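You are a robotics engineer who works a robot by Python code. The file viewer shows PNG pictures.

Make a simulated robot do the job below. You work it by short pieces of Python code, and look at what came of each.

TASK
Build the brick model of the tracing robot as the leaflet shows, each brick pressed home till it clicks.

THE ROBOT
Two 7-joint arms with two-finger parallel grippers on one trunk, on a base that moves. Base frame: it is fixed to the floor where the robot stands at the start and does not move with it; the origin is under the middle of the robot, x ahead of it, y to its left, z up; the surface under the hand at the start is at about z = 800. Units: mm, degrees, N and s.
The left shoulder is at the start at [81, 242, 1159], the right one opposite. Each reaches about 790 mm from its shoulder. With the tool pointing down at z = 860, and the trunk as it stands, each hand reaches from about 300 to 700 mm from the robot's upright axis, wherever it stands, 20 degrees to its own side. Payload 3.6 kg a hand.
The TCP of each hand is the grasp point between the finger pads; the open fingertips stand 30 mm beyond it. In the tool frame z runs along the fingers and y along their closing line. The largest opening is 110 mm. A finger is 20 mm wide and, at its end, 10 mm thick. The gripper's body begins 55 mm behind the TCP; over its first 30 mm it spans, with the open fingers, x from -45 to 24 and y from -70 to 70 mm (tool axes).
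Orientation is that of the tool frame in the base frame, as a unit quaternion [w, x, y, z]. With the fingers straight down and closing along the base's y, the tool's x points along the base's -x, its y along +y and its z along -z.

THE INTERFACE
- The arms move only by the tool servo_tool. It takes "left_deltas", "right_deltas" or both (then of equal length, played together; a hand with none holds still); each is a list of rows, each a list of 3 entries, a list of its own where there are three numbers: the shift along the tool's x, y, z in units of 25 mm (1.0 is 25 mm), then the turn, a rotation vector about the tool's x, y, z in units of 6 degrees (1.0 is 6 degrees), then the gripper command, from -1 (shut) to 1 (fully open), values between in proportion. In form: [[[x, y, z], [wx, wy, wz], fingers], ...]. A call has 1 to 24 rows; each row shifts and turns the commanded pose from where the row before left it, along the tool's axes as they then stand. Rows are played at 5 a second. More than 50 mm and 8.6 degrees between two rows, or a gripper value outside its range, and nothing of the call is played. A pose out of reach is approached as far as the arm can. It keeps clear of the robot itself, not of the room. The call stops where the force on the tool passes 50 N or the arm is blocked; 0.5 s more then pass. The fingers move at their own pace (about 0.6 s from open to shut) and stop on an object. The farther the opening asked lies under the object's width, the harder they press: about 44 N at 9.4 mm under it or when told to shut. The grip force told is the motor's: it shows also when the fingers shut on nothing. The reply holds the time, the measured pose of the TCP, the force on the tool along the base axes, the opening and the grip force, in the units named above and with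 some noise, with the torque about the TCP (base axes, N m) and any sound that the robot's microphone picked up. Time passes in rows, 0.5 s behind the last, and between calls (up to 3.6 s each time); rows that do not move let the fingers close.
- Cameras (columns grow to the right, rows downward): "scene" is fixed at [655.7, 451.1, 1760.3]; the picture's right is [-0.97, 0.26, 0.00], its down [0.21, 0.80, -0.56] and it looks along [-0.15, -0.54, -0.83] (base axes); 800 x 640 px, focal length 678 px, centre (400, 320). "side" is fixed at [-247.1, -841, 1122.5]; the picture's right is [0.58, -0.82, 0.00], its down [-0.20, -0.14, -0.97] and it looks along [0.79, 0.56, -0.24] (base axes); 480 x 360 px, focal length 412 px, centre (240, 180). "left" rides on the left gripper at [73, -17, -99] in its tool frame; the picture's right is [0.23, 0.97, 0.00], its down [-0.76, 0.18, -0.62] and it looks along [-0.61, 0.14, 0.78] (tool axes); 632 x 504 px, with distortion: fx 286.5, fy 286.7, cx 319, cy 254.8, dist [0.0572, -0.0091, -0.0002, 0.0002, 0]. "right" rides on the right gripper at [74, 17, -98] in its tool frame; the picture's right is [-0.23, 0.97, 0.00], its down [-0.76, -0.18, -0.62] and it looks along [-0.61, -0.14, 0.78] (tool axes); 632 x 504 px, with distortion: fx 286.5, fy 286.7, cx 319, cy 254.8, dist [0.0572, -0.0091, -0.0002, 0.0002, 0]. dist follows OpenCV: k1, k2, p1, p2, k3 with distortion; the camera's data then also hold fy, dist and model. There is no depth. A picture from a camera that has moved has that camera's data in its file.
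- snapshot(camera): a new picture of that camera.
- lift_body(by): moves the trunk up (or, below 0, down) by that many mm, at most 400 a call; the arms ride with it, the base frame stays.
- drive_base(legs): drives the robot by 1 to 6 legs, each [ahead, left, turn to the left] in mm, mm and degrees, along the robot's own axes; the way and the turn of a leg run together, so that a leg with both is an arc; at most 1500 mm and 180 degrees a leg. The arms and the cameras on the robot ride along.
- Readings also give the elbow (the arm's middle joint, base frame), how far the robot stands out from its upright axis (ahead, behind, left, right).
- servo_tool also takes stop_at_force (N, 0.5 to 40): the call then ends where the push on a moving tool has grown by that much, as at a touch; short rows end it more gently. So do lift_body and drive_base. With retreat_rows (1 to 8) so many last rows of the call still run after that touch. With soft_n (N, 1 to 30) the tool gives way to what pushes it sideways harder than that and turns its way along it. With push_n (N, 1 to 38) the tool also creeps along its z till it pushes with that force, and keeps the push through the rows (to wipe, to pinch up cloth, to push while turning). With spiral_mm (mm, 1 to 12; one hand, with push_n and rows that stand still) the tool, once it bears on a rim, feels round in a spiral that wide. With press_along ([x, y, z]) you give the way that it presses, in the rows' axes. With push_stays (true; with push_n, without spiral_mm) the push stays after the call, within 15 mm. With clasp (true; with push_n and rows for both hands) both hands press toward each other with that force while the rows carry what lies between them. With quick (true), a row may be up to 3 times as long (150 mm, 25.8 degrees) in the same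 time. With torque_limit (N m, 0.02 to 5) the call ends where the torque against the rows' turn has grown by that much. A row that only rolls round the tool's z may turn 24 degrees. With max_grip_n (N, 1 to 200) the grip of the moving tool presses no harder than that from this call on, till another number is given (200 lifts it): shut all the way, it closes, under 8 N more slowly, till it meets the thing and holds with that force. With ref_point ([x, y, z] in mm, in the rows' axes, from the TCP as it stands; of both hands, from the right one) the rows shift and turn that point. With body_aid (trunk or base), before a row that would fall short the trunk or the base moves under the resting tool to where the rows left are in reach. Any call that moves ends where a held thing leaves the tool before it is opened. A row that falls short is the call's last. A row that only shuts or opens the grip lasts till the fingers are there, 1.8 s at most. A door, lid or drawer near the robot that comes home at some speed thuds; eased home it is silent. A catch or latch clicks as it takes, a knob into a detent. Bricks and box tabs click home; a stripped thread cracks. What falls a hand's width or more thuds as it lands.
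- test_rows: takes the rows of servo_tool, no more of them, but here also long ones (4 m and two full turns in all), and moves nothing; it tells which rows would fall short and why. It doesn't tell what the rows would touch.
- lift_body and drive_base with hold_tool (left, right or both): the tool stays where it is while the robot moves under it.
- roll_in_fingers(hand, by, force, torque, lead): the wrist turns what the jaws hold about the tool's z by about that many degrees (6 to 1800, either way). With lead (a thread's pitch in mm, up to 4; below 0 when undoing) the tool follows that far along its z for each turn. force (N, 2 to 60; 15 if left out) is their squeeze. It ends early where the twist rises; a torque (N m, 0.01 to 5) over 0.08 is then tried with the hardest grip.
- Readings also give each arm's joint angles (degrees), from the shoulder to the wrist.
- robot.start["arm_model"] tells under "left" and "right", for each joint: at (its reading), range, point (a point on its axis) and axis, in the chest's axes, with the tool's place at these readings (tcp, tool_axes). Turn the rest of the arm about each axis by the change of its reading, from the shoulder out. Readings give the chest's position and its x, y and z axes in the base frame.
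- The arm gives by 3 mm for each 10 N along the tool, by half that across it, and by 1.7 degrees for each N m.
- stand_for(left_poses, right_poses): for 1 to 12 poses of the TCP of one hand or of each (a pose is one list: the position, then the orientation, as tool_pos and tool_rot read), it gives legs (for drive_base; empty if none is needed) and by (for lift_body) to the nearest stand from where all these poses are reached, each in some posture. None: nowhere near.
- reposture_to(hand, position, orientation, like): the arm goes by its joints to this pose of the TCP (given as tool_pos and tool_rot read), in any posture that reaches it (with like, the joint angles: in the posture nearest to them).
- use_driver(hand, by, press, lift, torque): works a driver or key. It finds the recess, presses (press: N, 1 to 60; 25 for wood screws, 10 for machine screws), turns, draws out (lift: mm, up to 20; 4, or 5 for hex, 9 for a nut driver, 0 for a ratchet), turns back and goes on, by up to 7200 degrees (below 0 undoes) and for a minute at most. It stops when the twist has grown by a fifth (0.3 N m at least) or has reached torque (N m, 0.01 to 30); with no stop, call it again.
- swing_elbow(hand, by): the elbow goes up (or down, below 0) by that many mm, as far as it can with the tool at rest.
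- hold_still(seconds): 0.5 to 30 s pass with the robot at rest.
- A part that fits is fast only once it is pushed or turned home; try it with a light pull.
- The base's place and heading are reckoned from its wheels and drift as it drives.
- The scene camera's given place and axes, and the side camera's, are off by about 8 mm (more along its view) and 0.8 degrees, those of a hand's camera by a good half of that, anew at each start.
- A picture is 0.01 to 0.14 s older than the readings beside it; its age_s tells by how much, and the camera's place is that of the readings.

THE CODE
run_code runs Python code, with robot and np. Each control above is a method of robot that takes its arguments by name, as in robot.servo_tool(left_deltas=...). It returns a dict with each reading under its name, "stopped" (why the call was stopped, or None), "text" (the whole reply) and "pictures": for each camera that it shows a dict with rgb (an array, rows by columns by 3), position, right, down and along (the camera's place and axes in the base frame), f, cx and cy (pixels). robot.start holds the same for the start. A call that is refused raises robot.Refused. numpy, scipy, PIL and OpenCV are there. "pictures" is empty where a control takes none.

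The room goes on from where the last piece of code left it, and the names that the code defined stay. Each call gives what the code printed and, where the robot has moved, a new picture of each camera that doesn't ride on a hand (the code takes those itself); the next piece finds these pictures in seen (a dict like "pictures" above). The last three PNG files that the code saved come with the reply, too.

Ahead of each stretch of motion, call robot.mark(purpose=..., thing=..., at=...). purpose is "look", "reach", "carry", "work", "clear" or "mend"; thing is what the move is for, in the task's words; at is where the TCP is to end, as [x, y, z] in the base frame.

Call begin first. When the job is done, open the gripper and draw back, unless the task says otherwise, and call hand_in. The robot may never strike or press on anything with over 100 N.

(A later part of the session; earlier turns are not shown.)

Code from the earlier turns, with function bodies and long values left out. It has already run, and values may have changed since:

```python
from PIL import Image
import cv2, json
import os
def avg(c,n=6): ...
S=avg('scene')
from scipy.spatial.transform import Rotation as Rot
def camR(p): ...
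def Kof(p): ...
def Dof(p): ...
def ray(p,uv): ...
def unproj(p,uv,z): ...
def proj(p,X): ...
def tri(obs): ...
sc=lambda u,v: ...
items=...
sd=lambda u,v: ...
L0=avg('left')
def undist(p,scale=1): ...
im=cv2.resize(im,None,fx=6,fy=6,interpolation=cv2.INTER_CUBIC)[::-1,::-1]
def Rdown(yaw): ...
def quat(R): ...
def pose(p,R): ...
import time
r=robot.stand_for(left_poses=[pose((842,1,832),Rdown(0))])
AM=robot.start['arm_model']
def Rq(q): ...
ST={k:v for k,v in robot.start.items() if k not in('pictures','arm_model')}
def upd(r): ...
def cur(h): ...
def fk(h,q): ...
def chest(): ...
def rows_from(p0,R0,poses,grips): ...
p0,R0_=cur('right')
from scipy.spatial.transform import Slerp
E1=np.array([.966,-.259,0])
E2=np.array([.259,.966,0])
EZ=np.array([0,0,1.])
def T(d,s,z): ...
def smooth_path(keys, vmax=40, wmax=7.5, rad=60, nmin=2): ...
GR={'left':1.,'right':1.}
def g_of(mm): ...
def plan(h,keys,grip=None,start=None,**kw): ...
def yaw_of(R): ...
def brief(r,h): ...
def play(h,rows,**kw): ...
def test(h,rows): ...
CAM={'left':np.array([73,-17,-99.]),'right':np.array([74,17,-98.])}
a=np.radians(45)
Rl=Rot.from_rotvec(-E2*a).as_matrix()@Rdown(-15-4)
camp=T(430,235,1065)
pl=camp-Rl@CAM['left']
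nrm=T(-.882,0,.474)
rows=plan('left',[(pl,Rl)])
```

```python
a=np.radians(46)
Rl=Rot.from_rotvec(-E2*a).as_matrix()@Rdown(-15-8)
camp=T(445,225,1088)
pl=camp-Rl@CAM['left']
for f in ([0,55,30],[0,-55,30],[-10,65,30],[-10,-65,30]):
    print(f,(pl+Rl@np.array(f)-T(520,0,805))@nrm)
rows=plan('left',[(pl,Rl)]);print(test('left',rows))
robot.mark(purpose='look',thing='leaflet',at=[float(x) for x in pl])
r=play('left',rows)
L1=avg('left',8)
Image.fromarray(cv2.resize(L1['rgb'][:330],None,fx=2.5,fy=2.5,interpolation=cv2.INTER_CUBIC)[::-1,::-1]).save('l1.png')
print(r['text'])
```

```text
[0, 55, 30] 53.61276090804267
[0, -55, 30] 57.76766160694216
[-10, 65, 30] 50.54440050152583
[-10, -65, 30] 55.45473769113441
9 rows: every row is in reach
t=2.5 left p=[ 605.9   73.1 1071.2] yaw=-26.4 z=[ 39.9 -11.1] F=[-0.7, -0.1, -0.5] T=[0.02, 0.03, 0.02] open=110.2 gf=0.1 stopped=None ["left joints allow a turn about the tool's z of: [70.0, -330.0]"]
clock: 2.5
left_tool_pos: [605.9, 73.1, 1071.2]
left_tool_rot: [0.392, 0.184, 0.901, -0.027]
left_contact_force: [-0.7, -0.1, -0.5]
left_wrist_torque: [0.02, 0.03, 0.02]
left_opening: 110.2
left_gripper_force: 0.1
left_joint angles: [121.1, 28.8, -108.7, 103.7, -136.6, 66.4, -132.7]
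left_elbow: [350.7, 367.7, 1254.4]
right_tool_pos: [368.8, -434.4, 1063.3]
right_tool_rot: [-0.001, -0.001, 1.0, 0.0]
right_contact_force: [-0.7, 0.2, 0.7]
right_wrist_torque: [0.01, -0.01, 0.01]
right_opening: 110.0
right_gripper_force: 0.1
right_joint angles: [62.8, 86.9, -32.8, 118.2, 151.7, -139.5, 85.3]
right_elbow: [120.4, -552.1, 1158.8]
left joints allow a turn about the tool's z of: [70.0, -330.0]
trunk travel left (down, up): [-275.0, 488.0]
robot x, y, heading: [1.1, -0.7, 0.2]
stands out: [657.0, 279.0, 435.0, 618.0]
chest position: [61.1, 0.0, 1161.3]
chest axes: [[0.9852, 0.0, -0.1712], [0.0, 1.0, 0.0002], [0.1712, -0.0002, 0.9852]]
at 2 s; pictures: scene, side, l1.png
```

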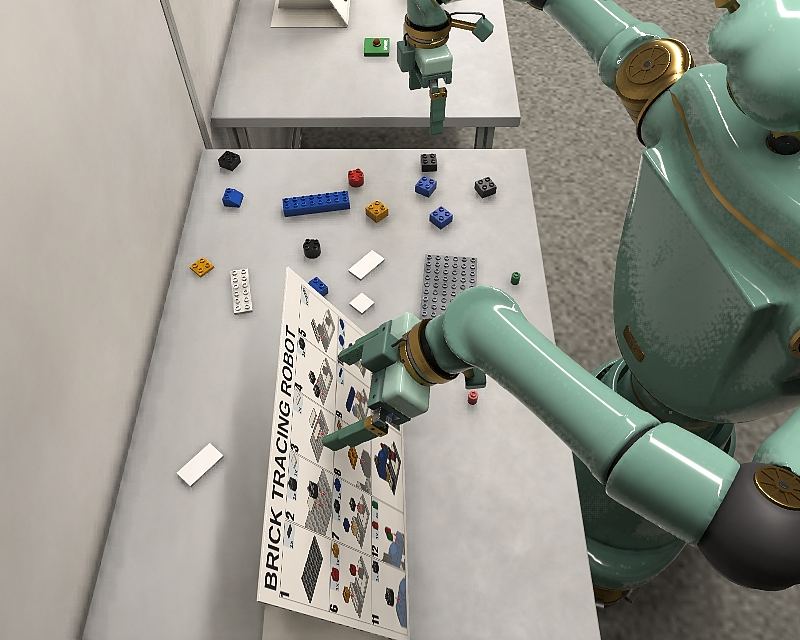

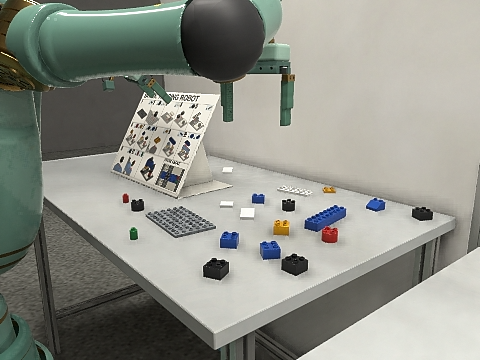

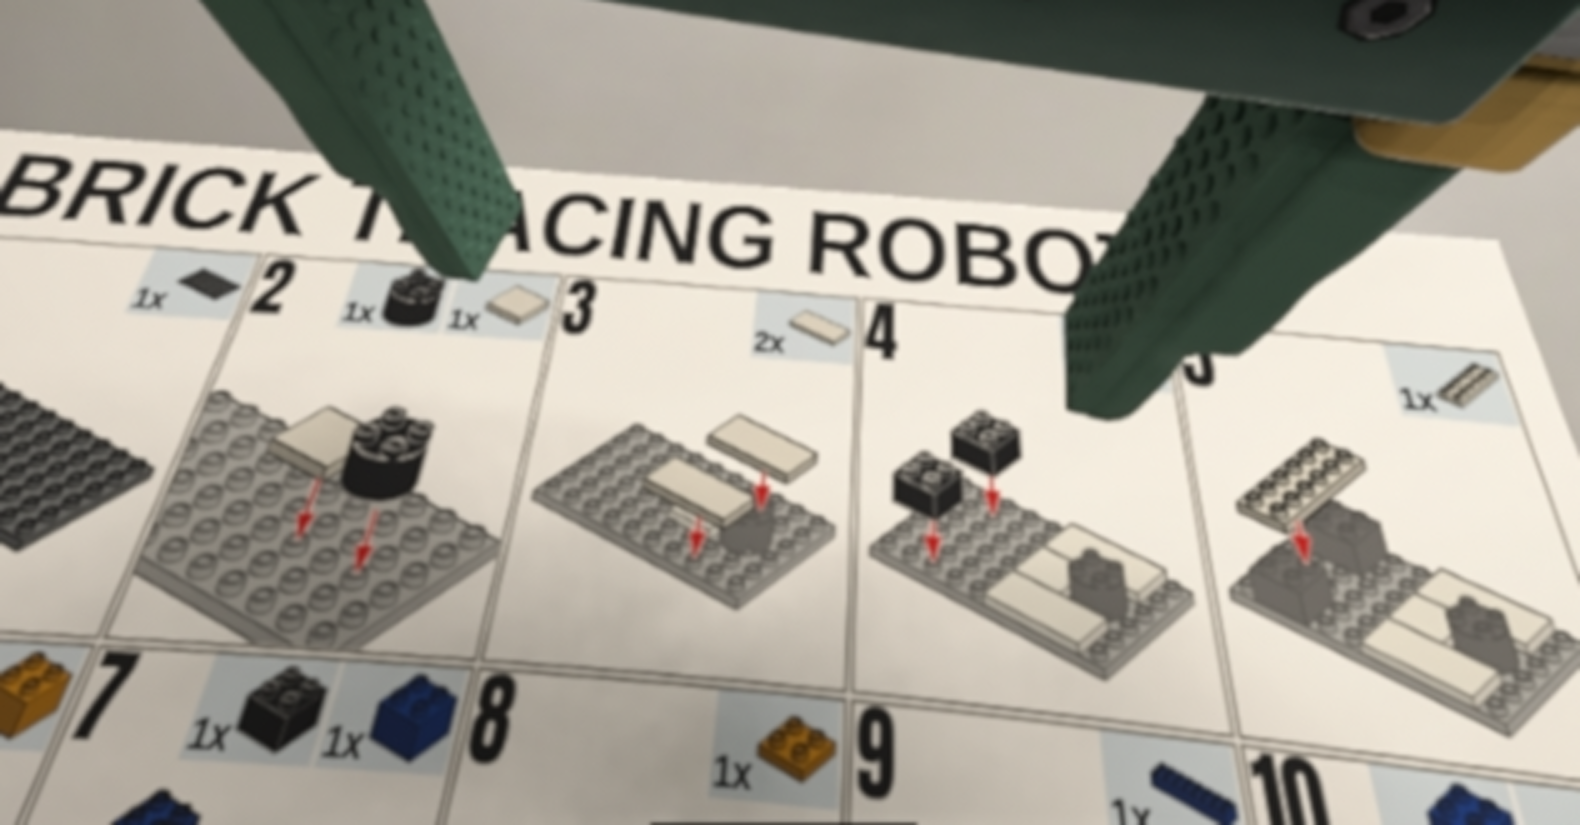

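```python
a=np.radians(36)
Rl=Rot.from_rotvec(-E2*a).as_matrix()@Rdown(-15-8)
camp=T(385,260,1075)
pl=camp-Rl@CAM['left']; print(pl)
rows=plan('left',[(pl,Rl)]);print(test('left',rows))
park=np.array([330,330,1090.])
rows2=plan('left',[(park,Rdown(0))],start=(pl,Rl));print(test('left',rows+rows2))
robot.mark(purpose='clear',thing='leaflet',at=[float(x) for x in park])
r=play('left',rows)
L2=avg('left',8)
Image.fromarray(cv2.resize(L2['rgb'][:330],None,fx=2.5,fy=2.5,interpolation=cv2.INTER_CUBIC)[::-1,::-1]).save('l2.png')
r=play('left',plan('left',[(park,Rdown(0))]))
L3=avg('left',2); Image.fromarray(L3['rgb']).save('l3.png')
print(r['text'])
```

```text
[ 555.5  127.2 1038.8]
4 rows: every row is in reach
14 rows: every row is in reach
t=3.6 left p=[ 557.9  131.7 1042.2] yaw=-24.8 z=[32.5 -8.5] F=[0.1, 0.2, 0.6] T=[-0.02, 0.01, -0.03] open=110.2 gf=0.0 stopped=None ["left joints allow a turn about the tool's z of: [50.0, -340.0]"]
t=6.1 left p=[ 331.   328.  1091.7] yaw=-0.0 z=[-0.2 -0.1] F=[-0.4, 0.6, -0.4] T=[0.0, -0.01, 0.02] open=110.2 gf=0.0 stopped=None ["left joints allow a turn about the tool's z of: [0.0, -340.0]"]
clock: 6.1
left_tool_pos: [331.0, 328.0, 1091.7]
left_tool_rot: [-0.002, 0.0, 1.0, -0.001]
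left_contact_force: [-0.4, 0.6, -0.4]
left_wrist_torque: [0.0, -0.01, 0.02]
left_opening: 110.2
left_gripper_force: 0.0
left_joint angles: [152.8, 78.3, -119.1, 133.5, -110.1, 124.3, -168.9]
left_elbow: [142.8, 544.8, 1223.7]
right_tool_pos: [368.7, -434.2, 1063.4]
right_tool_rot: [-0.001, -0.001, 1.0, 0.0]
right_contact_force: [0.6, 0.0, 0.5]
right_wrist_torque: [0.0, 0.01, -0.01]
right_opening: 110.0
right_gripper_force: 0.1
right_joint angles: [62.8, 86.9, -32.8, 118.2, 151.8, -139.5, 85.2]
right_elbow: [120.5, -553.8, 1158.6]
left joints allow a turn about the tool's z of: [0.0, -340.0]
trunk travel left (down, up): [-275.0, 488.0]
robot x, y, heading: [1.1, -0.7, 0.2]
stands out: [417.0, 279.0, 611.0, 618.0]
chest position: [61.0, 0.1, 1161.3]
chest axes: [[0.9852, 0.0, -0.1712], [0.0, 1.0, 0.0001], [0.1712, -0.0001, 0.9852]]
at 6 s; pictures: scene, side, l2.png, l3.png
```

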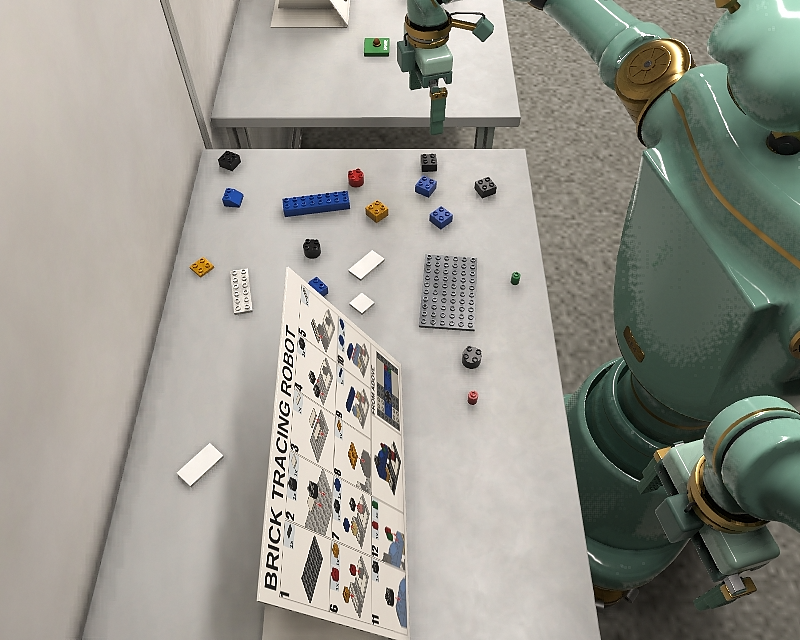

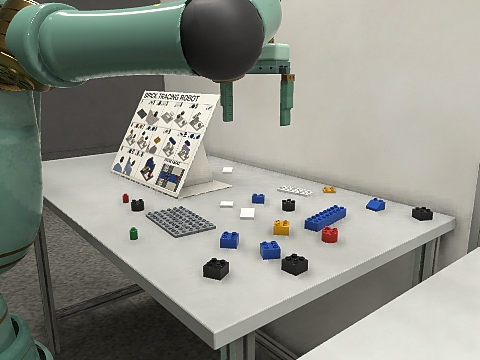

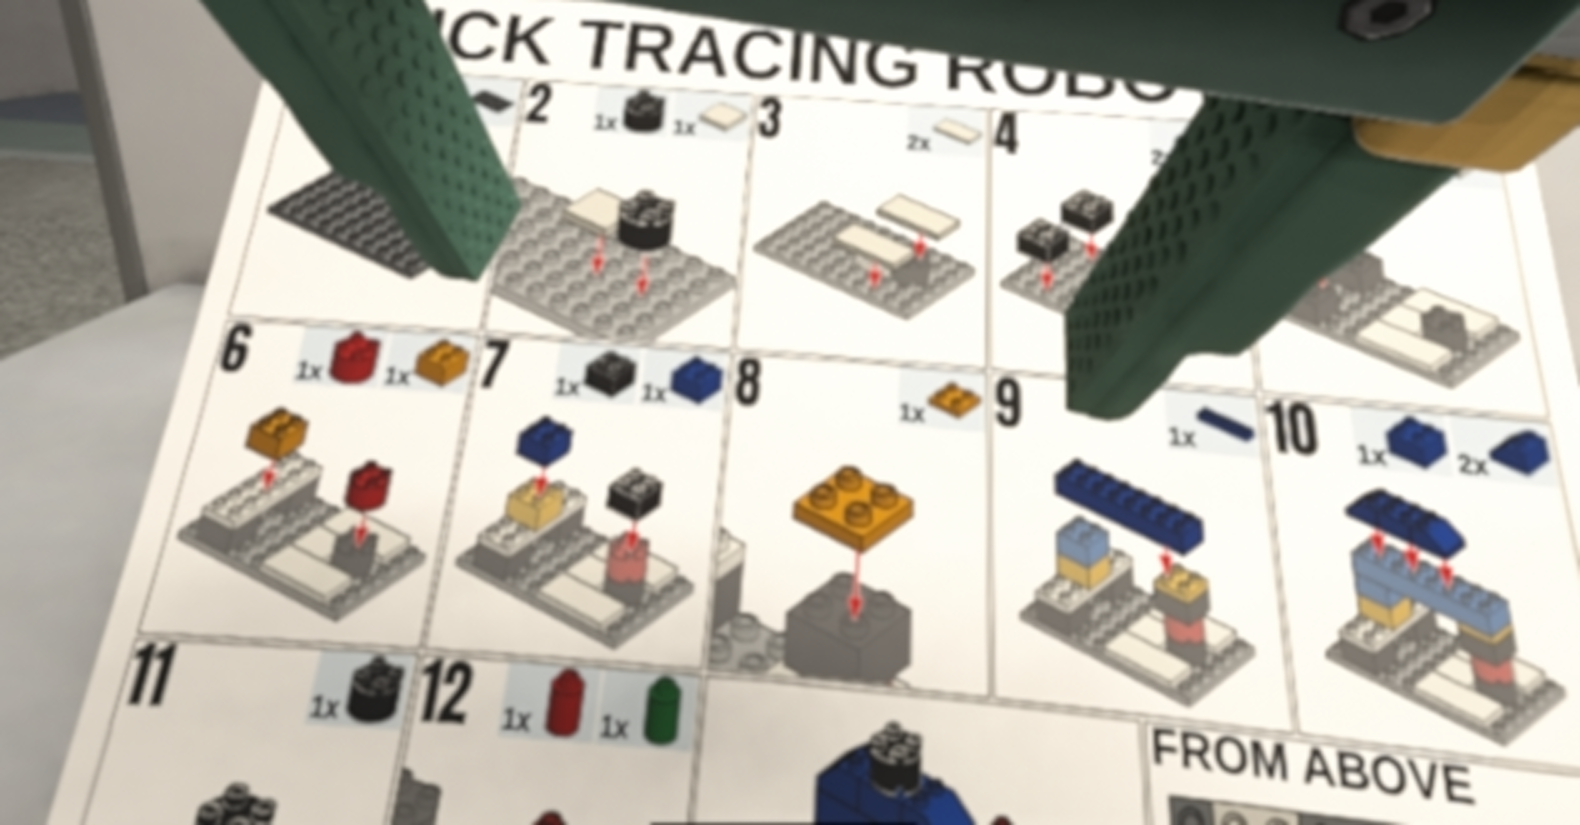

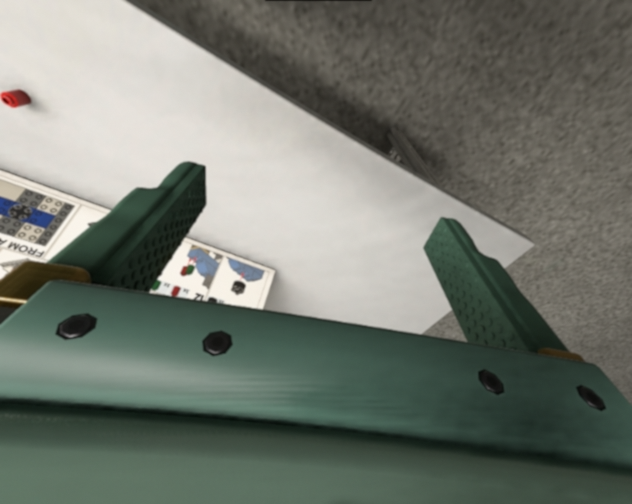

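```python
a=np.radians(46)
Rl=Rot.from_rotvec(-E2*a).as_matrix()@Rdown(-15-8)
print('first target',T(445,225,1088)-Rl@CAM['left'])
r=robot.snapshot(camera='right');print(r.keys());print(r['text'])
for i in range(4):
    r=robot.snapshot(camera='right');p=r['pictures']['right'];print(p['position'],np.round(p['along']*1000,1),r.get('right_tool_pos'),r.get('left_tool_pos'),r.get('clock'))
for q in (L1,L2,L3): print(q['position'])
R0=avg('right',8)
Image.fromarray(cv2.resize(R0['rgb'][:300,160:],None,fx=3.3,fy=3.3,interpolation=cv2.INTER_CUBIC)).save('r0.png')
print(os.listdir('pics')[:10]); print(os.cpu_count())
```

```text
first target [ 608.8   76.7 1072.9]
dict_keys(['stopped', 'text', 'taken', 'pictures'])
taken
[ 292.6 -416.2 1162.1] [ 606.5 -141.4 -782.4] None None None
[ 292.6 -416.2 1162.1] [ 606.5 -141.4 -782.4] None None None
[ 292.6 -416.2 1162.1] [ 606.5 -141.4 -782.4] None None None
[ 292.6 -416.2 1162.1] [ 606.5 -141.4 -782.4] None None None
[ 485.5   98.7 1086.5]
[ 439.5  155.3 1077.4]
[ 256.4  309.7 1190.9]
['001_scene.png', '090_right.png', '054_left.png', '078_right.png', '012_side.png', '028_right.json', '083_right.json', '036_side.json', '014_side.png', '060_left.json']
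2
at 6 s; pictures: r0.png
```

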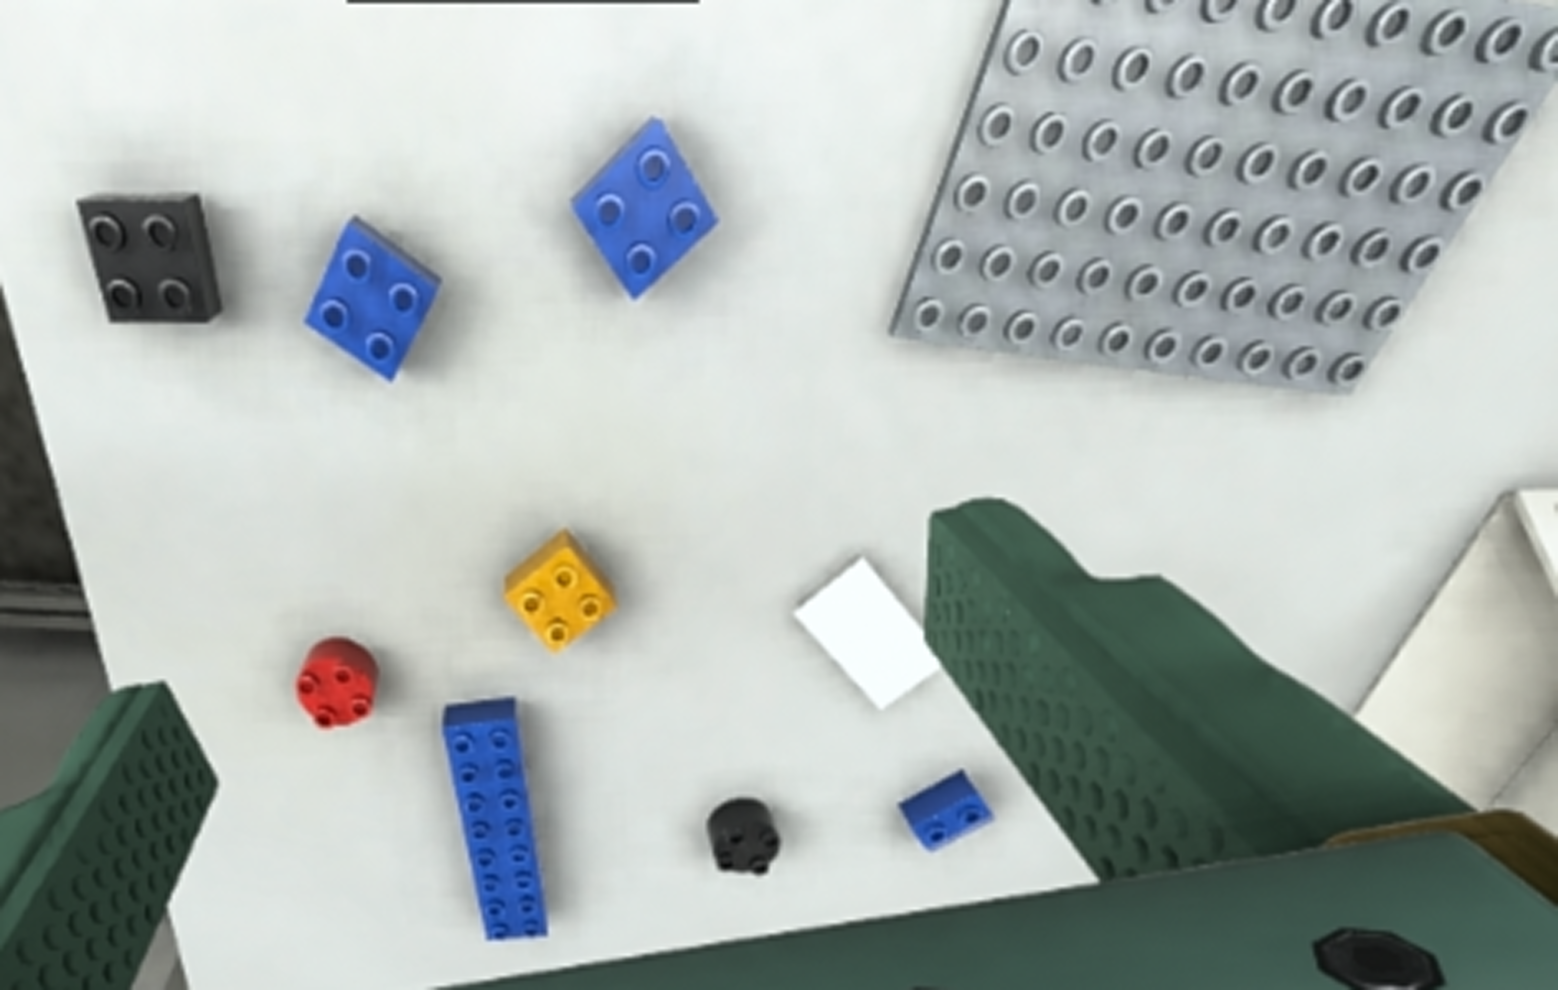

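```python
src_vis = r'''
import numpy as np, cv2
from scipy.spatial.transform import Rotation as Rot
from scipy.ndimage import map_coordinates, gaussian_filter
from scipy.optimize import minimize
PITCH=16.; HB=19.2; HP=6.4; SH=3.4; SR=4.8; SRI=3.2; GAP=0.1
def Rz(a):
    a=np.radians(a);c,s=np.cos(a),np.sin(a);return np.array([[c,-s,0],[s,c,0],[0,0,1.]])
class Part:
    # origin: middle of the underside; x along nx studs, y along ny studs
    def __init__(s,kind,nx=2,ny=2,h=None):
        s.kind=kind;s.nx=nx;s.ny=ny
        s.h=h or (HP if kind in('plate','tile') else HB)
        s.a=nx*PITCH/2-GAP;s.b=ny*PITCH/2-GAP
        st=[((i-(nx-1)/2)*PITCH,(j-(ny-1)/2)*PITCH) for i in range(nx) for j in range(ny)]
        if kind=='tile': st=[]
        if kind=='slope': st=[q for q in st if q[0]<0]   # falls toward +x
        s.studs=np.array(st).reshape(-1,2)
        s.lip=3.4
        s.build()
    def build(s):
        a,b,h=s.a,s.b,s.h;Pn=[];Tn=[];Tag=[]
        def line(p,q,tag,step=1.):
            p=np.array(p,float);q=np.array(q,float);L=np.linalg.norm(q-p);n=max(2,int((L-2)/step))
            for t in np.linspace(1/L,1-1/L,n): Pn.append(p+(q-p)*t);Tn.append((q-p)/L);Tag.append(tag)
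        def circ(c,r,z,tag,n):
            for t in np.arange(n)*2*np.pi/n:
                Pn.append([c[0]+r*np.cos(t),c[1]+r*np.sin(t),z]);Tn.append([-np.sin(t),np.cos(t),0]);Tag.append(tag)
        s.planes=None
        if s.kind=='round':
            circ((0,0),a,h,0,int(6*a));circ((0,0),a,0,1,int(6*a))
        elif s.kind=='slope':
            pr=[(-a,0),(a,0),(a,s.lip),(0,h),(-a,h)]
            for k in range(5):
                (x0,z0),(x1,z1)=pr[k],pr[(k+1)%5]
                for y in(-b,b): line((x0,y,z0),(x1,y,z1),1 if k==0 else 0)
                line((x0,-b,z0),(x0,b,z0),1 if k<2 else 0)
            n=np.array([h-s.lip,0,a]);n/=np.linalg.norm(n)
            s.planes=[(n,n@np.array([0,0,h]))]
        else:
            C=[(-a,-b),(a,-b),(a,b),(-a,b)]
            for k in range(4):
                p,q=C[k],C[(k+1)%4]
                line((*p,h),(*q,h),0);line((*p,0),(*q,0),1);line((*p,0),(*p,h),2)
        for c in s.studs:
            circ(c,SR,h+SH,3,24);circ(c,SRI,h+SH,4,16);circ(c,SR,h,5,24)
        s.P=np.array(Pn,float);s.T=np.array(Tn,float);s.tag=np.array(Tag)
    def edges(s,cam):
        P,T,tag=s.P,s.T,s.tag
        if s.kind=='round':
            d=np.hypot(cam[0],cam[1])
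            if d>s.a*1.1:
                t0=np.arctan2(cam[1],cam[0]);dt=np.arccos(s.a/d);zs=np.arange(1,s.h-.9,1.)
                for t in(t0+dt,t0-dt):
                    P=np.r_[P,np.c_[np.full(len(zs),s.a*np.cos(t)),np.full(len(zs),s.a*np.sin(t)),zs]]
                    T=np.r_[T,np.tile([0,0,1.],(len(zs),1))];tag=np.r_[tag,np.full(len(zs),2)]
        return P,T,tag
    def hit(s,o,X,eps=0.25):
        # is the ray o->X blocked before X (part's own axes)
        D=X-o;L=np.linalg.norm(D,axis=1);D=D/L[:,None];e=0.08
        if s.kind=='round': out=hit_cyl(o,D,L-eps,(0,0),s.a-e,e,s.h-e)
        else:
            pl=[((1,0,0),s.a),((-1,0,0),s.a),((0,1,0),s.b),((0,-1,0),s.b),((0,0,1),s.h),((0,0,-1),0)]+(s.planes or [])
            out=hit_cvx(o,D,L-eps,[(n,d-e) for n,d in pl])
        if len(s.studs):
            pl=[((1,0,0),s.a),((-1,0,0),s.a),((0,1,0),s.b),((0,-1,0),s.b),((0,0,1),s.h+SH),((0,0,-1),-s.h)]
            m=hit_cvx(o,D,L-eps,pl)&~out
            if m.any():
                o2=np.zeros(m.sum(),bool)
                for c in s.studs: o2|=hit_cyl(o,D[m],L[m]-eps,c,SR-e,s.h,s.h+SH-e)
                out[np.where(m)[0][o2]]=True
        return out
def hit_cvx(o,D,L,pl):
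    t0=np.zeros(len(D));t1=L.copy()
    for n,d in pl:
        n=np.array(n,float);dn=D@n;dn=np.where(np.abs(dn)<1e-9,1e-9,dn);t=(d-o@n)/dn
        t1=np.where(dn>0,np.minimum(t1,t),t1);t0=np.where(dn<0,np.maximum(t0,t),t0)
    return t0<t1
def hit_cyl(o,D,L,c,r,z0,z1):
    ox,oy=o[0]-c[0],o[1]-c[1];A=D[:,0]**2+D[:,1]**2+1e-12;B=ox*D[:,0]+oy*D[:,1];C=ox*ox+oy*oy-r*r
    disc=B*B-A*C;sq=np.sqrt(np.maximum(disc,0));ta=(-B-sq)/A;tb=(-B+sq)/A
    dz=np.where(np.abs(D[:,2])<1e-9,1e-9,D[:,2]);u=(z0-o[2])/dz;v=(z1-o[2])/dz
    t0=np.maximum(np.maximum(ta,np.minimum(u,v)),0);t1=np.minimum(np.minimum(tb,np.maximum(u,v)),L)
    return (disc>0)&(t0<t1)
def box_pl(x0,x1,y0,y1,z0,z1): return [((1,0,0),x1),((-1,0,0),-x0),((0,1,0),y1),((0,-1,0),-y0),((0,0,1),z1),((0,0,-1),-z0)]
class Grip:
    def __init__(s,opening,m=1.2):
        w=opening/2;s.boxes=[box_pl(-45,26+m,-72,72,-95,-55+m)]
        for sg in(1,-1):
            for (t,z0,z1,xw) in((10,0,30,10),(17,-25,6,11),(24,-60,-20,13)):
                ys=sorted([sg*(w-m*.5),sg*(w+t+m)]);s.boxes.append(box_pl(-xw-m,xw+m,ys[0],ys[1],z0,z1+m))
    def hit(s,o,X,eps=0.):
        D=X-o;L=np.linalg.norm(D,axis=1);D=D/L[:,None];out=np.zeros(len(X),bool)
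        for b in s.boxes: out|=hit_cvx(o,D,L+0.5,b)
        return out
K_R=dict(f=286.5,fy=286.7,cx=319.,cy=254.8,dist=(0.0572,-0.0091,-0.0002,0.0002))
def pr(Xc,K=K_R):
    x=Xc[:,0]/Xc[:,2];y=Xc[:,1]/Xc[:,2];r2=x*x+y*y;k1,k2,p1,p2=K['dist'][:4];g=1+k1*r2+k2*r2*r2
    return np.c_[K['f']*(x*g+2*p1*x*y+p2*(r2+2*x*x))+K['cx'],K['fy']*(y*g+p1*(r2+2*y*y)+2*p2*x*y)+K['cy']]
def M4(R,t):
    M=np.eye(4);M[:3,:3]=R;M[:3,3]=t;return M
def inv4(M): return M4(M[:3,:3].T,-M[:3,:3].T@M[:3,3])
def ap(M,X): return X@M[:3,:3].T+M[:3,3]
def D6(v): return M4(Rot.from_rotvec(np.radians(v[3:6])).as_matrix(),v[:3])
def PZ(x,y,z,yaw): return M4(Rz(yaw),[x,y,z])
def visible(objs,occ,Wc,K=K_R,tags=None,size=(632,504)):
    # objs, occ: lists of (part, M) in one frame; Wc the camera in that frame
    o=Wc[:3,3];Ps=[];Ts=[];Gs=[]
    for pt,M in objs:
        P,T,g=pt.edges(ap(inv4(M),o));Ps.append(ap(M,P));Ts.append(T@M[:3,:3].T);Gs.append(g)
    P=np.concatenate(Ps);T=np.concatenate(Ts);g=np.concatenate(Gs)
    Xc=ap(inv4(Wc),P);uv=pr(Xc,K)
    k=(Xc[:,2]>20)&(uv[:,0]>4)&(uv[:,0]<size[0]-5)&(uv[:,1]>6)&(uv[:,1]<size[1]-5)&(np.hypot(Xc[:,0],Xc[:,1])<1.6*Xc[:,2])
    if tags is not None: k&=np.isin(g,tags)
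    P,T,g=P[k],T[k],g[k]
    for pt,M in list(objs)+list(occ):
        if not len(P): break
        Mi=inv4(M);k=~pt.hit(ap(Mi,o),ap(Mi,P));P,T,g=P[k],T[k],g[k]
    return P,T,g
class Img:
    def __init__(s,rgb,K=K_R): s.rgb=rgb;s.K=K;s.c={}
    def grad(s,sig):
        if sig not in s.c:
            I=np.sqrt(s.rgb.astype(np.float32)+4)*10
            I=cv2.resize(I,None,fx=3,fy=3,interpolation=cv2.INTER_CUBIC)
            I=cv2.GaussianBlur(I,(0,0),sig*3)
            s.c[sig]=(cv2.Sobel(I,cv2.CV_32F,1,0,ksize=1)*1.5,cv2.Sobel(I,cv2.CV_32F,0,1,ksize=1)*1.5)
        return s.c[sig]
    def resp(s,uv,n,sig):
        gx,gy=s.grad(sig);sh=uv.shape[:-1];u=uv.reshape(-1,2)*3+1
        x0=np.clip(np.floor(u[:,0]).astype(int),0,gx.shape[1]-2);y0=np.clip(np.floor(u[:,1]).astype(int),0,gx.shape[0]-2)
        fx=np.clip(u[:,0]-x0,0,1)[:,None];fy=np.clip(u[:,1]-y0,0,1)[:,None]
        f=lambda G:(G[y0,x0]*(1-fx)+G[y0,x0+1]*fx)*(1-fy)+(G[y0+1,x0]*(1-fx)+G[y0+1,x0+1]*fx)*fy
        n=np.broadcast_to(n,uv.shape).reshape(-1,2)
        g=f(gx)*n[:,:1]+f(gy)*n[:,1:]
        return np.sqrt((g*g).mean(1)).reshape(sh)
def uvn(Mc,P,T,K=K_R):
    X=ap(Mc,P);uv=pr(X,K);d=pr(X+0.1*T@Mc[:3,:3].T,K)-uv;l=np.linalg.norm(d,axis=1,keepdims=True)+1e-9;d/=l
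    return uv,np.c_[-d[:,1],d[:,0]]
def score(im,Mc,P,T,sig):
    uv,n=uvn(Mc,P,T,im.K);r=im.resp(uv,n,sig);return np.mean(np.sqrt(r+1.))
def fit(im,Wc,objs,occ,M0,dof=(0,1,5),rng=None,sigs=(1.2,0.5),tags=None,prior=None):
    # objs given relative to the frame M0; the frame is moved by dof of its own axes
    M=M0.copy();Ci=inv4(Wc);dof=list(dof)
    def vis(M):
        P,T,g=visible([(p,M@m) for p,m in objs],occ,Wc,im.K,tags);Mi=inv4(M);return ap(Mi,P),T@M[:3,:3],g
    def dl(x):
        v=np.zeros(6);v[dof]=x;return D6(v)
    if rng is not None:
        P,T,g=vis(M);k=slice(None,None,max(1,len(P)//250));P,T=P[k],T[k]
        best=(-1,None);dx,dyaw=rng
        xs=np.arange(-dx,dx+.01,1.) if dx<=8 else np.arange(-dx,dx+.01,1.5)
        G=np.array([(x,y,0) for x in xs for y in xs])
        for yw in np.arange(-dyaw,dyaw+.01,min(4.,max(dyaw/2,.5))):
            Q=P@Rz(yw).T;_,n=uvn(Ci@M,Q,T@Rz(yw).T,im.K)
            uv=pr(ap(Ci@M,(Q[None]+G[:,None]).reshape(-1,3)),im.K).reshape(len(G),-1,2)
            sc=np.sqrt(im.resp(uv,n[None],1.2)+1).mean(1);i=sc.argmax()
            if sc[i]>best[0]: best=(sc[i],PZ(*G[i],yw))
        M=M@best[1]
    for sig in sigs:
        P,T,g=vis(M)
        f=lambda x:-score(im,Ci@M@dl(x),P,T,sig)
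        n=len(dof);st=np.array([0.5 if d<3 else 1. for d in dof])*(sig+.2)/1.2
        r=minimize(f,np.zeros(n),method='Nelder-Mead',options=dict(initial_simplex=np.r_[np.zeros((1,n)),np.diag(st)],xatol=.01,fatol=1e-5,maxfev=900))
        M=M@dl(r.x)
    return M,-r.fun
def draw(im,Wc,groups,occ=(),box=None,z=5,pad=14):
    uvs=[]
    allo=[o for gp in groups for o in gp]
    for gp in groups:
        P,T,g=visible(gp,[o for o in allo if not any(o is q for q in gp)]+list(occ),Wc,im.K);uvs.append(pr(ap(inv4(Wc),P),im.K))
    if box is None:
        U=np.concatenate(uvs);box=(max(0,int(U[:,0].min())-pad),max(0,int(U[:,1].min())-pad),int(U[:,0].max())+pad,int(U[:,1].max())+pad)
    c=im.rgb[box[1]:box[3],box[0]:box[2]];c=(255*(c/255.)**.7).astype(np.uint8)
    c=cv2.resize(c,None,fx=z,fy=z,interpolation=cv2.INTER_CUBIC)
    for U,col in zip(uvs,[(0,255,0),(255,0,255),(0,255,255),(255,255,0)]*9):
        for u in U:
            q=(u-box[:2]+.5)*z-.5;cv2.circle(c,(int(q[0]*16),int(q[1]*16)),14,col,-1,cv2.LINE_AA,4)
    return c
def yawM(M): return np.degrees(np.arctan2(M[1,0],M[0,0]))
'''
open('vis.py','w').write(src_vis); exec(src_vis)
def Wnom(p):
    R=camR(p).T; U,_,V=np.linalg.svd(R); return M4(U@V,p['position'])
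# nominal camera in the tool frame
ax=np.array([[-0.23,0.97,0.0],[-0.76,-0.18,-0.62],[-0.61,-0.14,0.78]]).T
pp,RR=cur('right'); Wn=Wnom(R0)
print(np.round(inv4(M4(RR,pp))@Wn,4).tolist())
pp0=np.array(robot.start['right_tool_pos']);R00=Rq(robot.start['right_tool_rot'])
print(np.round(inv4(M4(R00,pp0))@Wnom(robot.start['pictures']['right']),4).tolist())
TC0=inv4(M4(RR,pp))@Wn
print(pr(ap(inv4(TC0),np.array([[10,-55,30],[-10,-55,30],[10,55,30],[-10,55,30.]]))))
im0=Img(R0['rgb'])
BASE=Part('plate',6,10)
t=time.time()
Mb,sc_=fit(im0,Wn,[(BASE,np.eye(4))],[(Grip(110),M4(RR,pp))],PZ(389,-211,800,-20.2),rng=(7,2))
print(Mb[:3,3],yawM(Mb),sc_,time.time()-t)
Mb6,sc_=fit(im0,Wn,[(BASE,np.eye(4))],[(Grip(110),M4(RR,pp))],Mb,dof=range(6))
print(Mb6[:3,3],yawM(Mb6),Mb6[:3,2]*57.3,sc_,time.time()-t)
Image.fromarray(draw(im0,Wn,[[(BASE,Mb6)]],z=7)).save('a.png')
```

```text
[[-0.2278, -0.7607, -0.6078, 76.2611], [0.9737, -0.1776, -0.1426, 18.1524], [0.0005, -0.6243, 0.7812, -98.5476], [0.0, 0.0, 0.0, 1.0]]
[[-0.2277, -0.7617, -0.6066, 76.0638], [0.9737, -0.1786, -0.1412, 18.0547], [-0.0008, -0.6228, 0.7824, -98.7362], [0.0, 0.0, 0.0, 1.0]]
[[211.8 222.6]
 [228.1 251.9]
 [428.3 176.8]
 [427.9 213.3]]
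[ 391.3 -214.1  800. ] -20.986753046485347 2.4968762440186576 1.4589312076568604
[ 392.7 -209.8  792.9] -20.470750773946676 [ 1.  -3.1 57.2] 2.535286015904784 5.399200201034546
at 6 s; pictures: a.png
```

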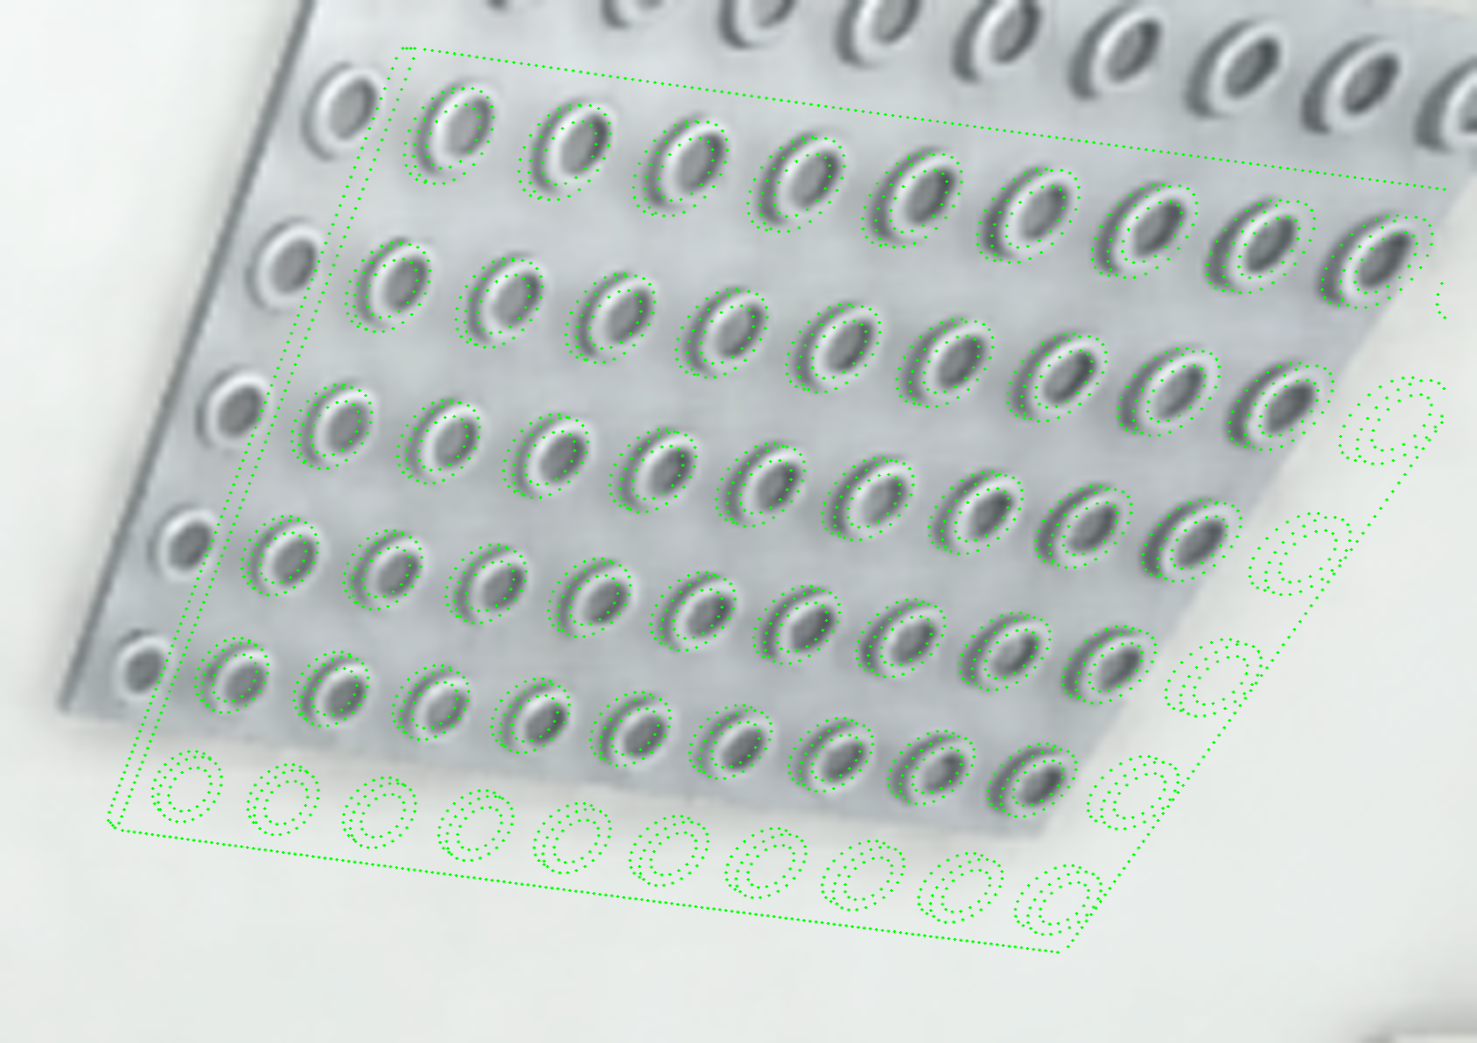

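```python
from scipy.optimize import least_squares
G0=[(Grip(110),M4(RR,pp))]
Mb6b,sc_=fit(im0,Wn,[(BASE,np.eye(4))],G0,Mb6@PZ(-16,-16,0,0),dof=range(6))
print(Mb6b[:3,3],yawM(Mb6b),Mb6b[:3,2]*57.3,sc_)
Image.fromarray(draw(im0,Wn,[[(BASE,Mb6b)]],z=7)).save('a.png')
def crop(rgb,box,z,gam=.6):
    c=rgb[box[1]:box[3],box[0]:box[2]];c=(255*(c/255.)**gam).astype(np.uint8)
    c=cv2.resize(c,None,fx=z,fy=z,interpolation=cv2.INTER_CUBIC)
    for x in range((box[0]+9)//10*10,box[2],10):
        X=int((x-box[0]+.5)*z);cv2.line(c,(X,0),(X,8),(255,0,0),1);cv2.putText(c,str(x),(X-12,20),0,.4,(255,0,0),1)
    for y in range((box[1]+9)//10*10,box[3],10):
        Y=int((y-box[1]+.5)*z);cv2.line(c,(0,Y),(8,Y),(255,0,0),1);cv2.putText(c,str(y),(10,Y+4),0,.4,(255,0,0),1)
    return c
Image.fromarray(np.hstack([crop(R0['rgb'],(160,195,240,295),9),crop(R0['rgb'],(430,140,510,240),9)])).save('b.png')
```

```text
[ 371.  -221.8  799.2] -20.807719300853545 [ 0.3  0.4 57.3] 3.4159323694427535
at 6 s; pictures: a.png, b.png
```

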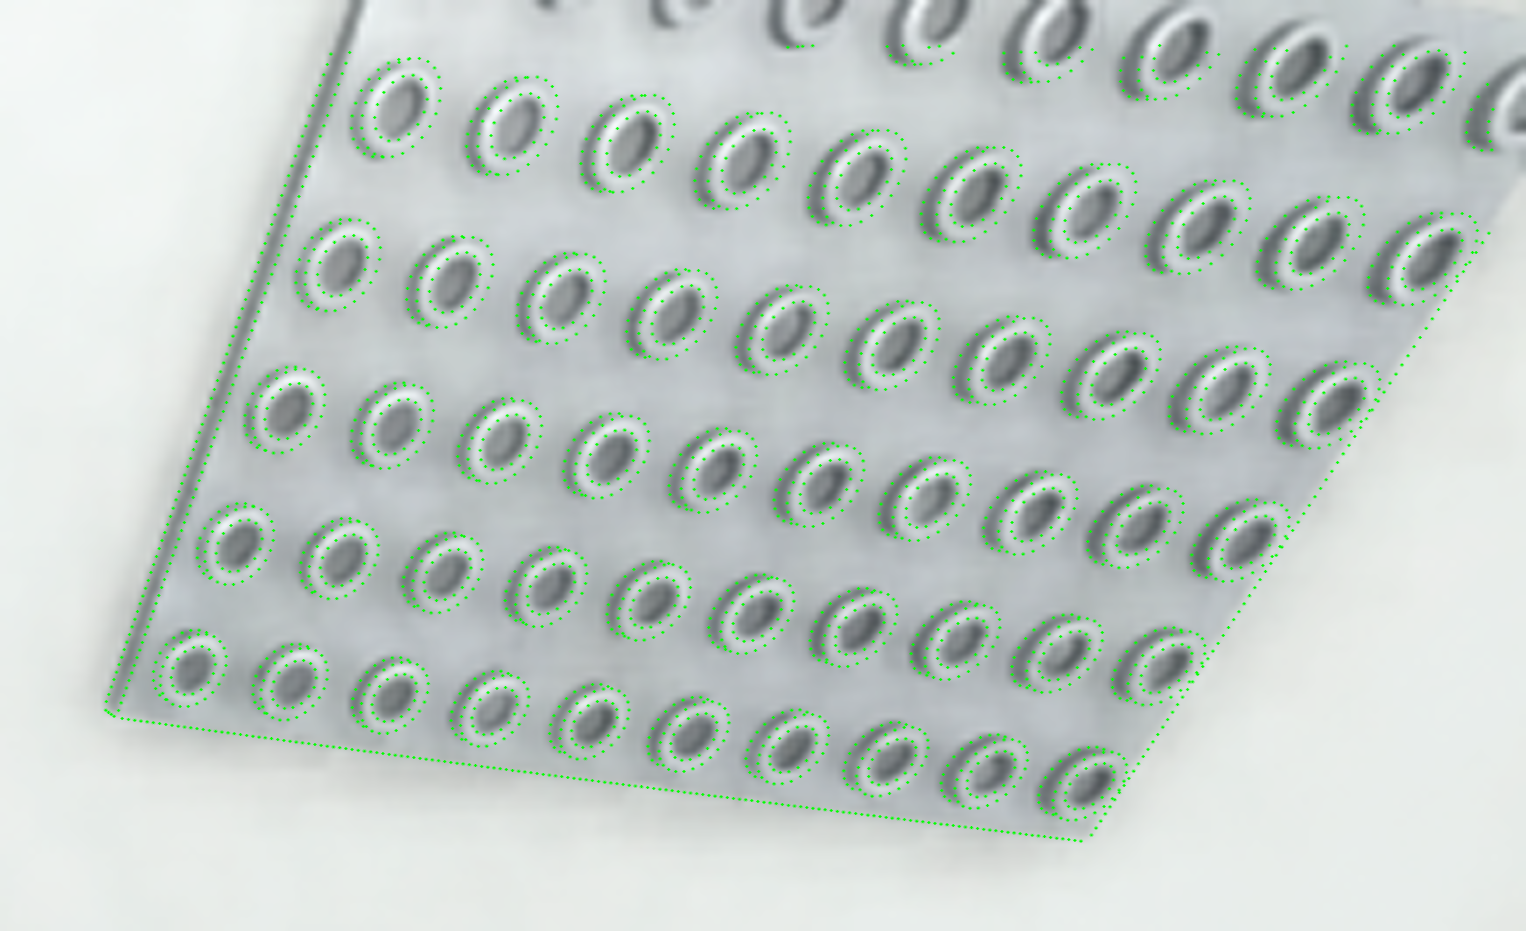

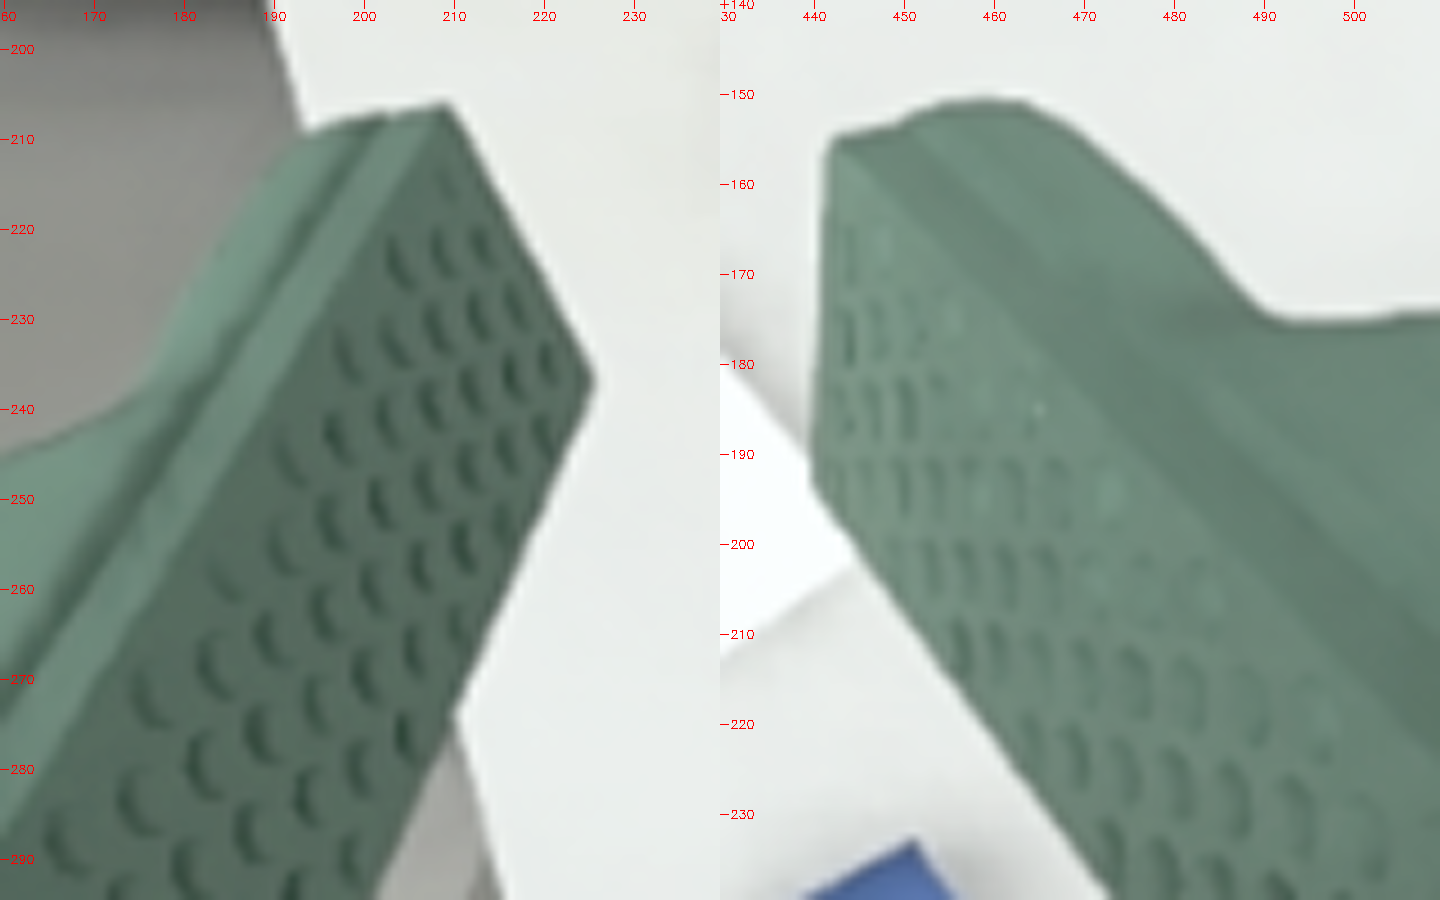

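```python
FC=np.array([[10,-55,30],[-10,-55,30],[10,55,30],[-10,55,30.]])
FU=np.array([[209.3,205.8],[225.9,236.9],[441.9,155.0],[439.7,193.6]])
def res(x,w=1):
    TC=TC0.copy();TC[:3,3]+=x[:3];TC[:3,:3]=TC[:3,:3]@Rot.from_rotvec(np.radians(x[3:6])).as_matrix()
    F=FC.copy();F[:,0]*=1+x[6]/10
    return np.r_[(pr(ap(inv4(TC),F))-FU).ravel()/.3,x[3:6]/.45*w,x[6]/.5]
for w in(100,1):
    s=least_squares(res,np.zeros(7),args=(w,));print(np.round(s.x,2).tolist(),np.round(s.fun,1))
x=s.x;TC=TC0.copy();TC[:3,3]+=x[:3];TC[:3,:3]=TC[:3,:3]@Rot.from_rotvec(np.radians(x[3:6])).as_matrix()
print(TC[:3,3])
M=M4(RR,pp)@TC@inv4(Wn)@Mb6b;print(M[:3,3],yawM(M),M[:3,2]*57.3)
# left
print(open('pics/'+sorted(f for f in os.listdir('pics') if f.endswith('right.json'))[-1]).read())
```

```text
[-10.89, -4.65, 2.64, -0.0, 0.0, -0.0, -0.55] [ 0.1  1.1  0.2  0.1 -1.1 -1.1  0.9  0.1 -0.   0.  -0.1 -1.1]
[-10.54, -5.45, 2.67, -0.08, 0.31, -0.02, -0.54] [ 0.   0.3 -0.  -0.4 -0.6 -0.4  0.7  0.6 -0.2  0.7 -0.  -1.1]
[ 65.7  12.7 -95.9]
[ 381.6 -225.6  797.4] -20.59730871986099 [ 0.2  0.1 57.3]
{"position": [292.6, -416.2, 1162.1], "right": [0.2259, 0.9741, -0.001], "down": [0.7623, -0.1761, 0.6228], "along": [0.6065, -0.1414, -0.7824], "f": 286.5, "cx": 319.0, "cy": 254.8, "fy": 286.7, "dist": [0.0572, -0.0091, -0.0002, 0.0002, 0], "model": "radial", "age_s": 0.03}
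at 6 s; pictures: none, as the robot has not moved
```

```python
src_vis=src_vis.replace("    o=Wc[:3,3];Ps=[];Ts=[];Gs=[]","    size=K.get('size',size);o=Wc[:3,3];Ps=[];Ts=[];Gs=[]")
exec(src_vis); BASE=Part('plate',6,10)
DC=inv4(TC0)@TC
def Wcam(p): return Wnom(p)@DC
def Wtool(p): return Wcam(p)@inv4(TC)
K_S=dict(f=677.9,fy=677.9,cx=400.,cy=320.,dist=(0,0,0,0),size=(800,640))
imS=Img(S['rgb'],K_S);WS=Wnom(S)
B22=Part('brick');RND=Part('round');R11=Part('round',1,1);SLP=Part('slope');T22=Part('tile');T24=Part('tile',2,4);P22=Part('plate');P26=Part('plate',2,6);B28=Part('brick',2,8)
PT={'blkA':B22,'slope':SLP,'red':RND,'blkB':B22,'blueA':B22,'blkC':B22,'blueB':B22,'org':B22,'long':B28,'blkR1':RND,'orgP':P22,'wplate':P26,'tile24a':T24,'tile22':T22,'slope2':SLP,'green':R11,'blkR2':RND,'red1':R11,'tile24b':T24,'base':BASE}
init={k:unproj(S,sc(u,v),z) for k,(u,v,z) in items.items()}
init['slope2']=init.pop('blue?')+np.array([7,6,0]);init['tile24b']=unproj(S,(200,464),806);init['base']=np.array([389,-211,800])
yw0={'long':(84,8),'wplate':(-15,8),'tile24a':(30,12),'tile24b':(35,16),'base':(-20.5,2),'slope':(180,24),'slope2':(-55,20),'green':(0,0),'red1':(0,0)}
SP={}
t=time.time()
for k in PT:
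    y,dy=yw0.get(k,(0,44))
    M,s_=fit(imS,WS,[(PT[k],np.eye(4))],[],PZ(init[k][0],init[k][1],800,y),rng=(5,dy),sigs=(.6,),dof=(0,1,5) if dy else (0,1))
    SP[k]=M;print(k,M[:2,3],round(yawM(M),1),round(s_,2))
print(time.time()-t)
Image.fromarray(draw(imS,WS,[[(PT[k],SP[k])] for k in PT],box=(170,140,540,500),z=4)).save('a.png')
```

```text
blkA [ 721.1 -632.7] -43.0 4.54
slope [ 727.  -528.6] 160.6 4.74
red [ 486.4 -517.9] 5.9 4.64
blkB [ 335.5 -523.3] -12.3 5.25
blueA [ 359.7 -461.1] 45.0 4.64
blkC [ 247.9 -428.7] 10.5 5.65
blueB [ 354.8 -375.3] 28.4 4.9
org [ 467.6 -422.2] 26.5 4.27
long [ 575.  -471.1] 84.7 4.17
blkR1 [ 604.1 -363.1] -18.3 4.86
orgP [ 803.1 -377.8] 32.5 4.32
wplate [ 742.1 -303.3] -3.0 3.72
tile24a [ 518.1 -314.3] 63.2 1.83
tile22 [ 543.5 -224.6] 32.6 4.73
slope2 [ 615.2 -272.6] -75.4 3.22
green [ 270.  -202.9] 0.0 5.34
blkR2 [396.  -68.5] -38.7 4.98
red1 [417.6   2. ] 0.0 4.45
tile24b [848.8  -0.9] 73.5 1.73
base [ 390.4 -209.7] -20.2 4.12
9.122277736663818
at 6 s; pictures: a.png
```

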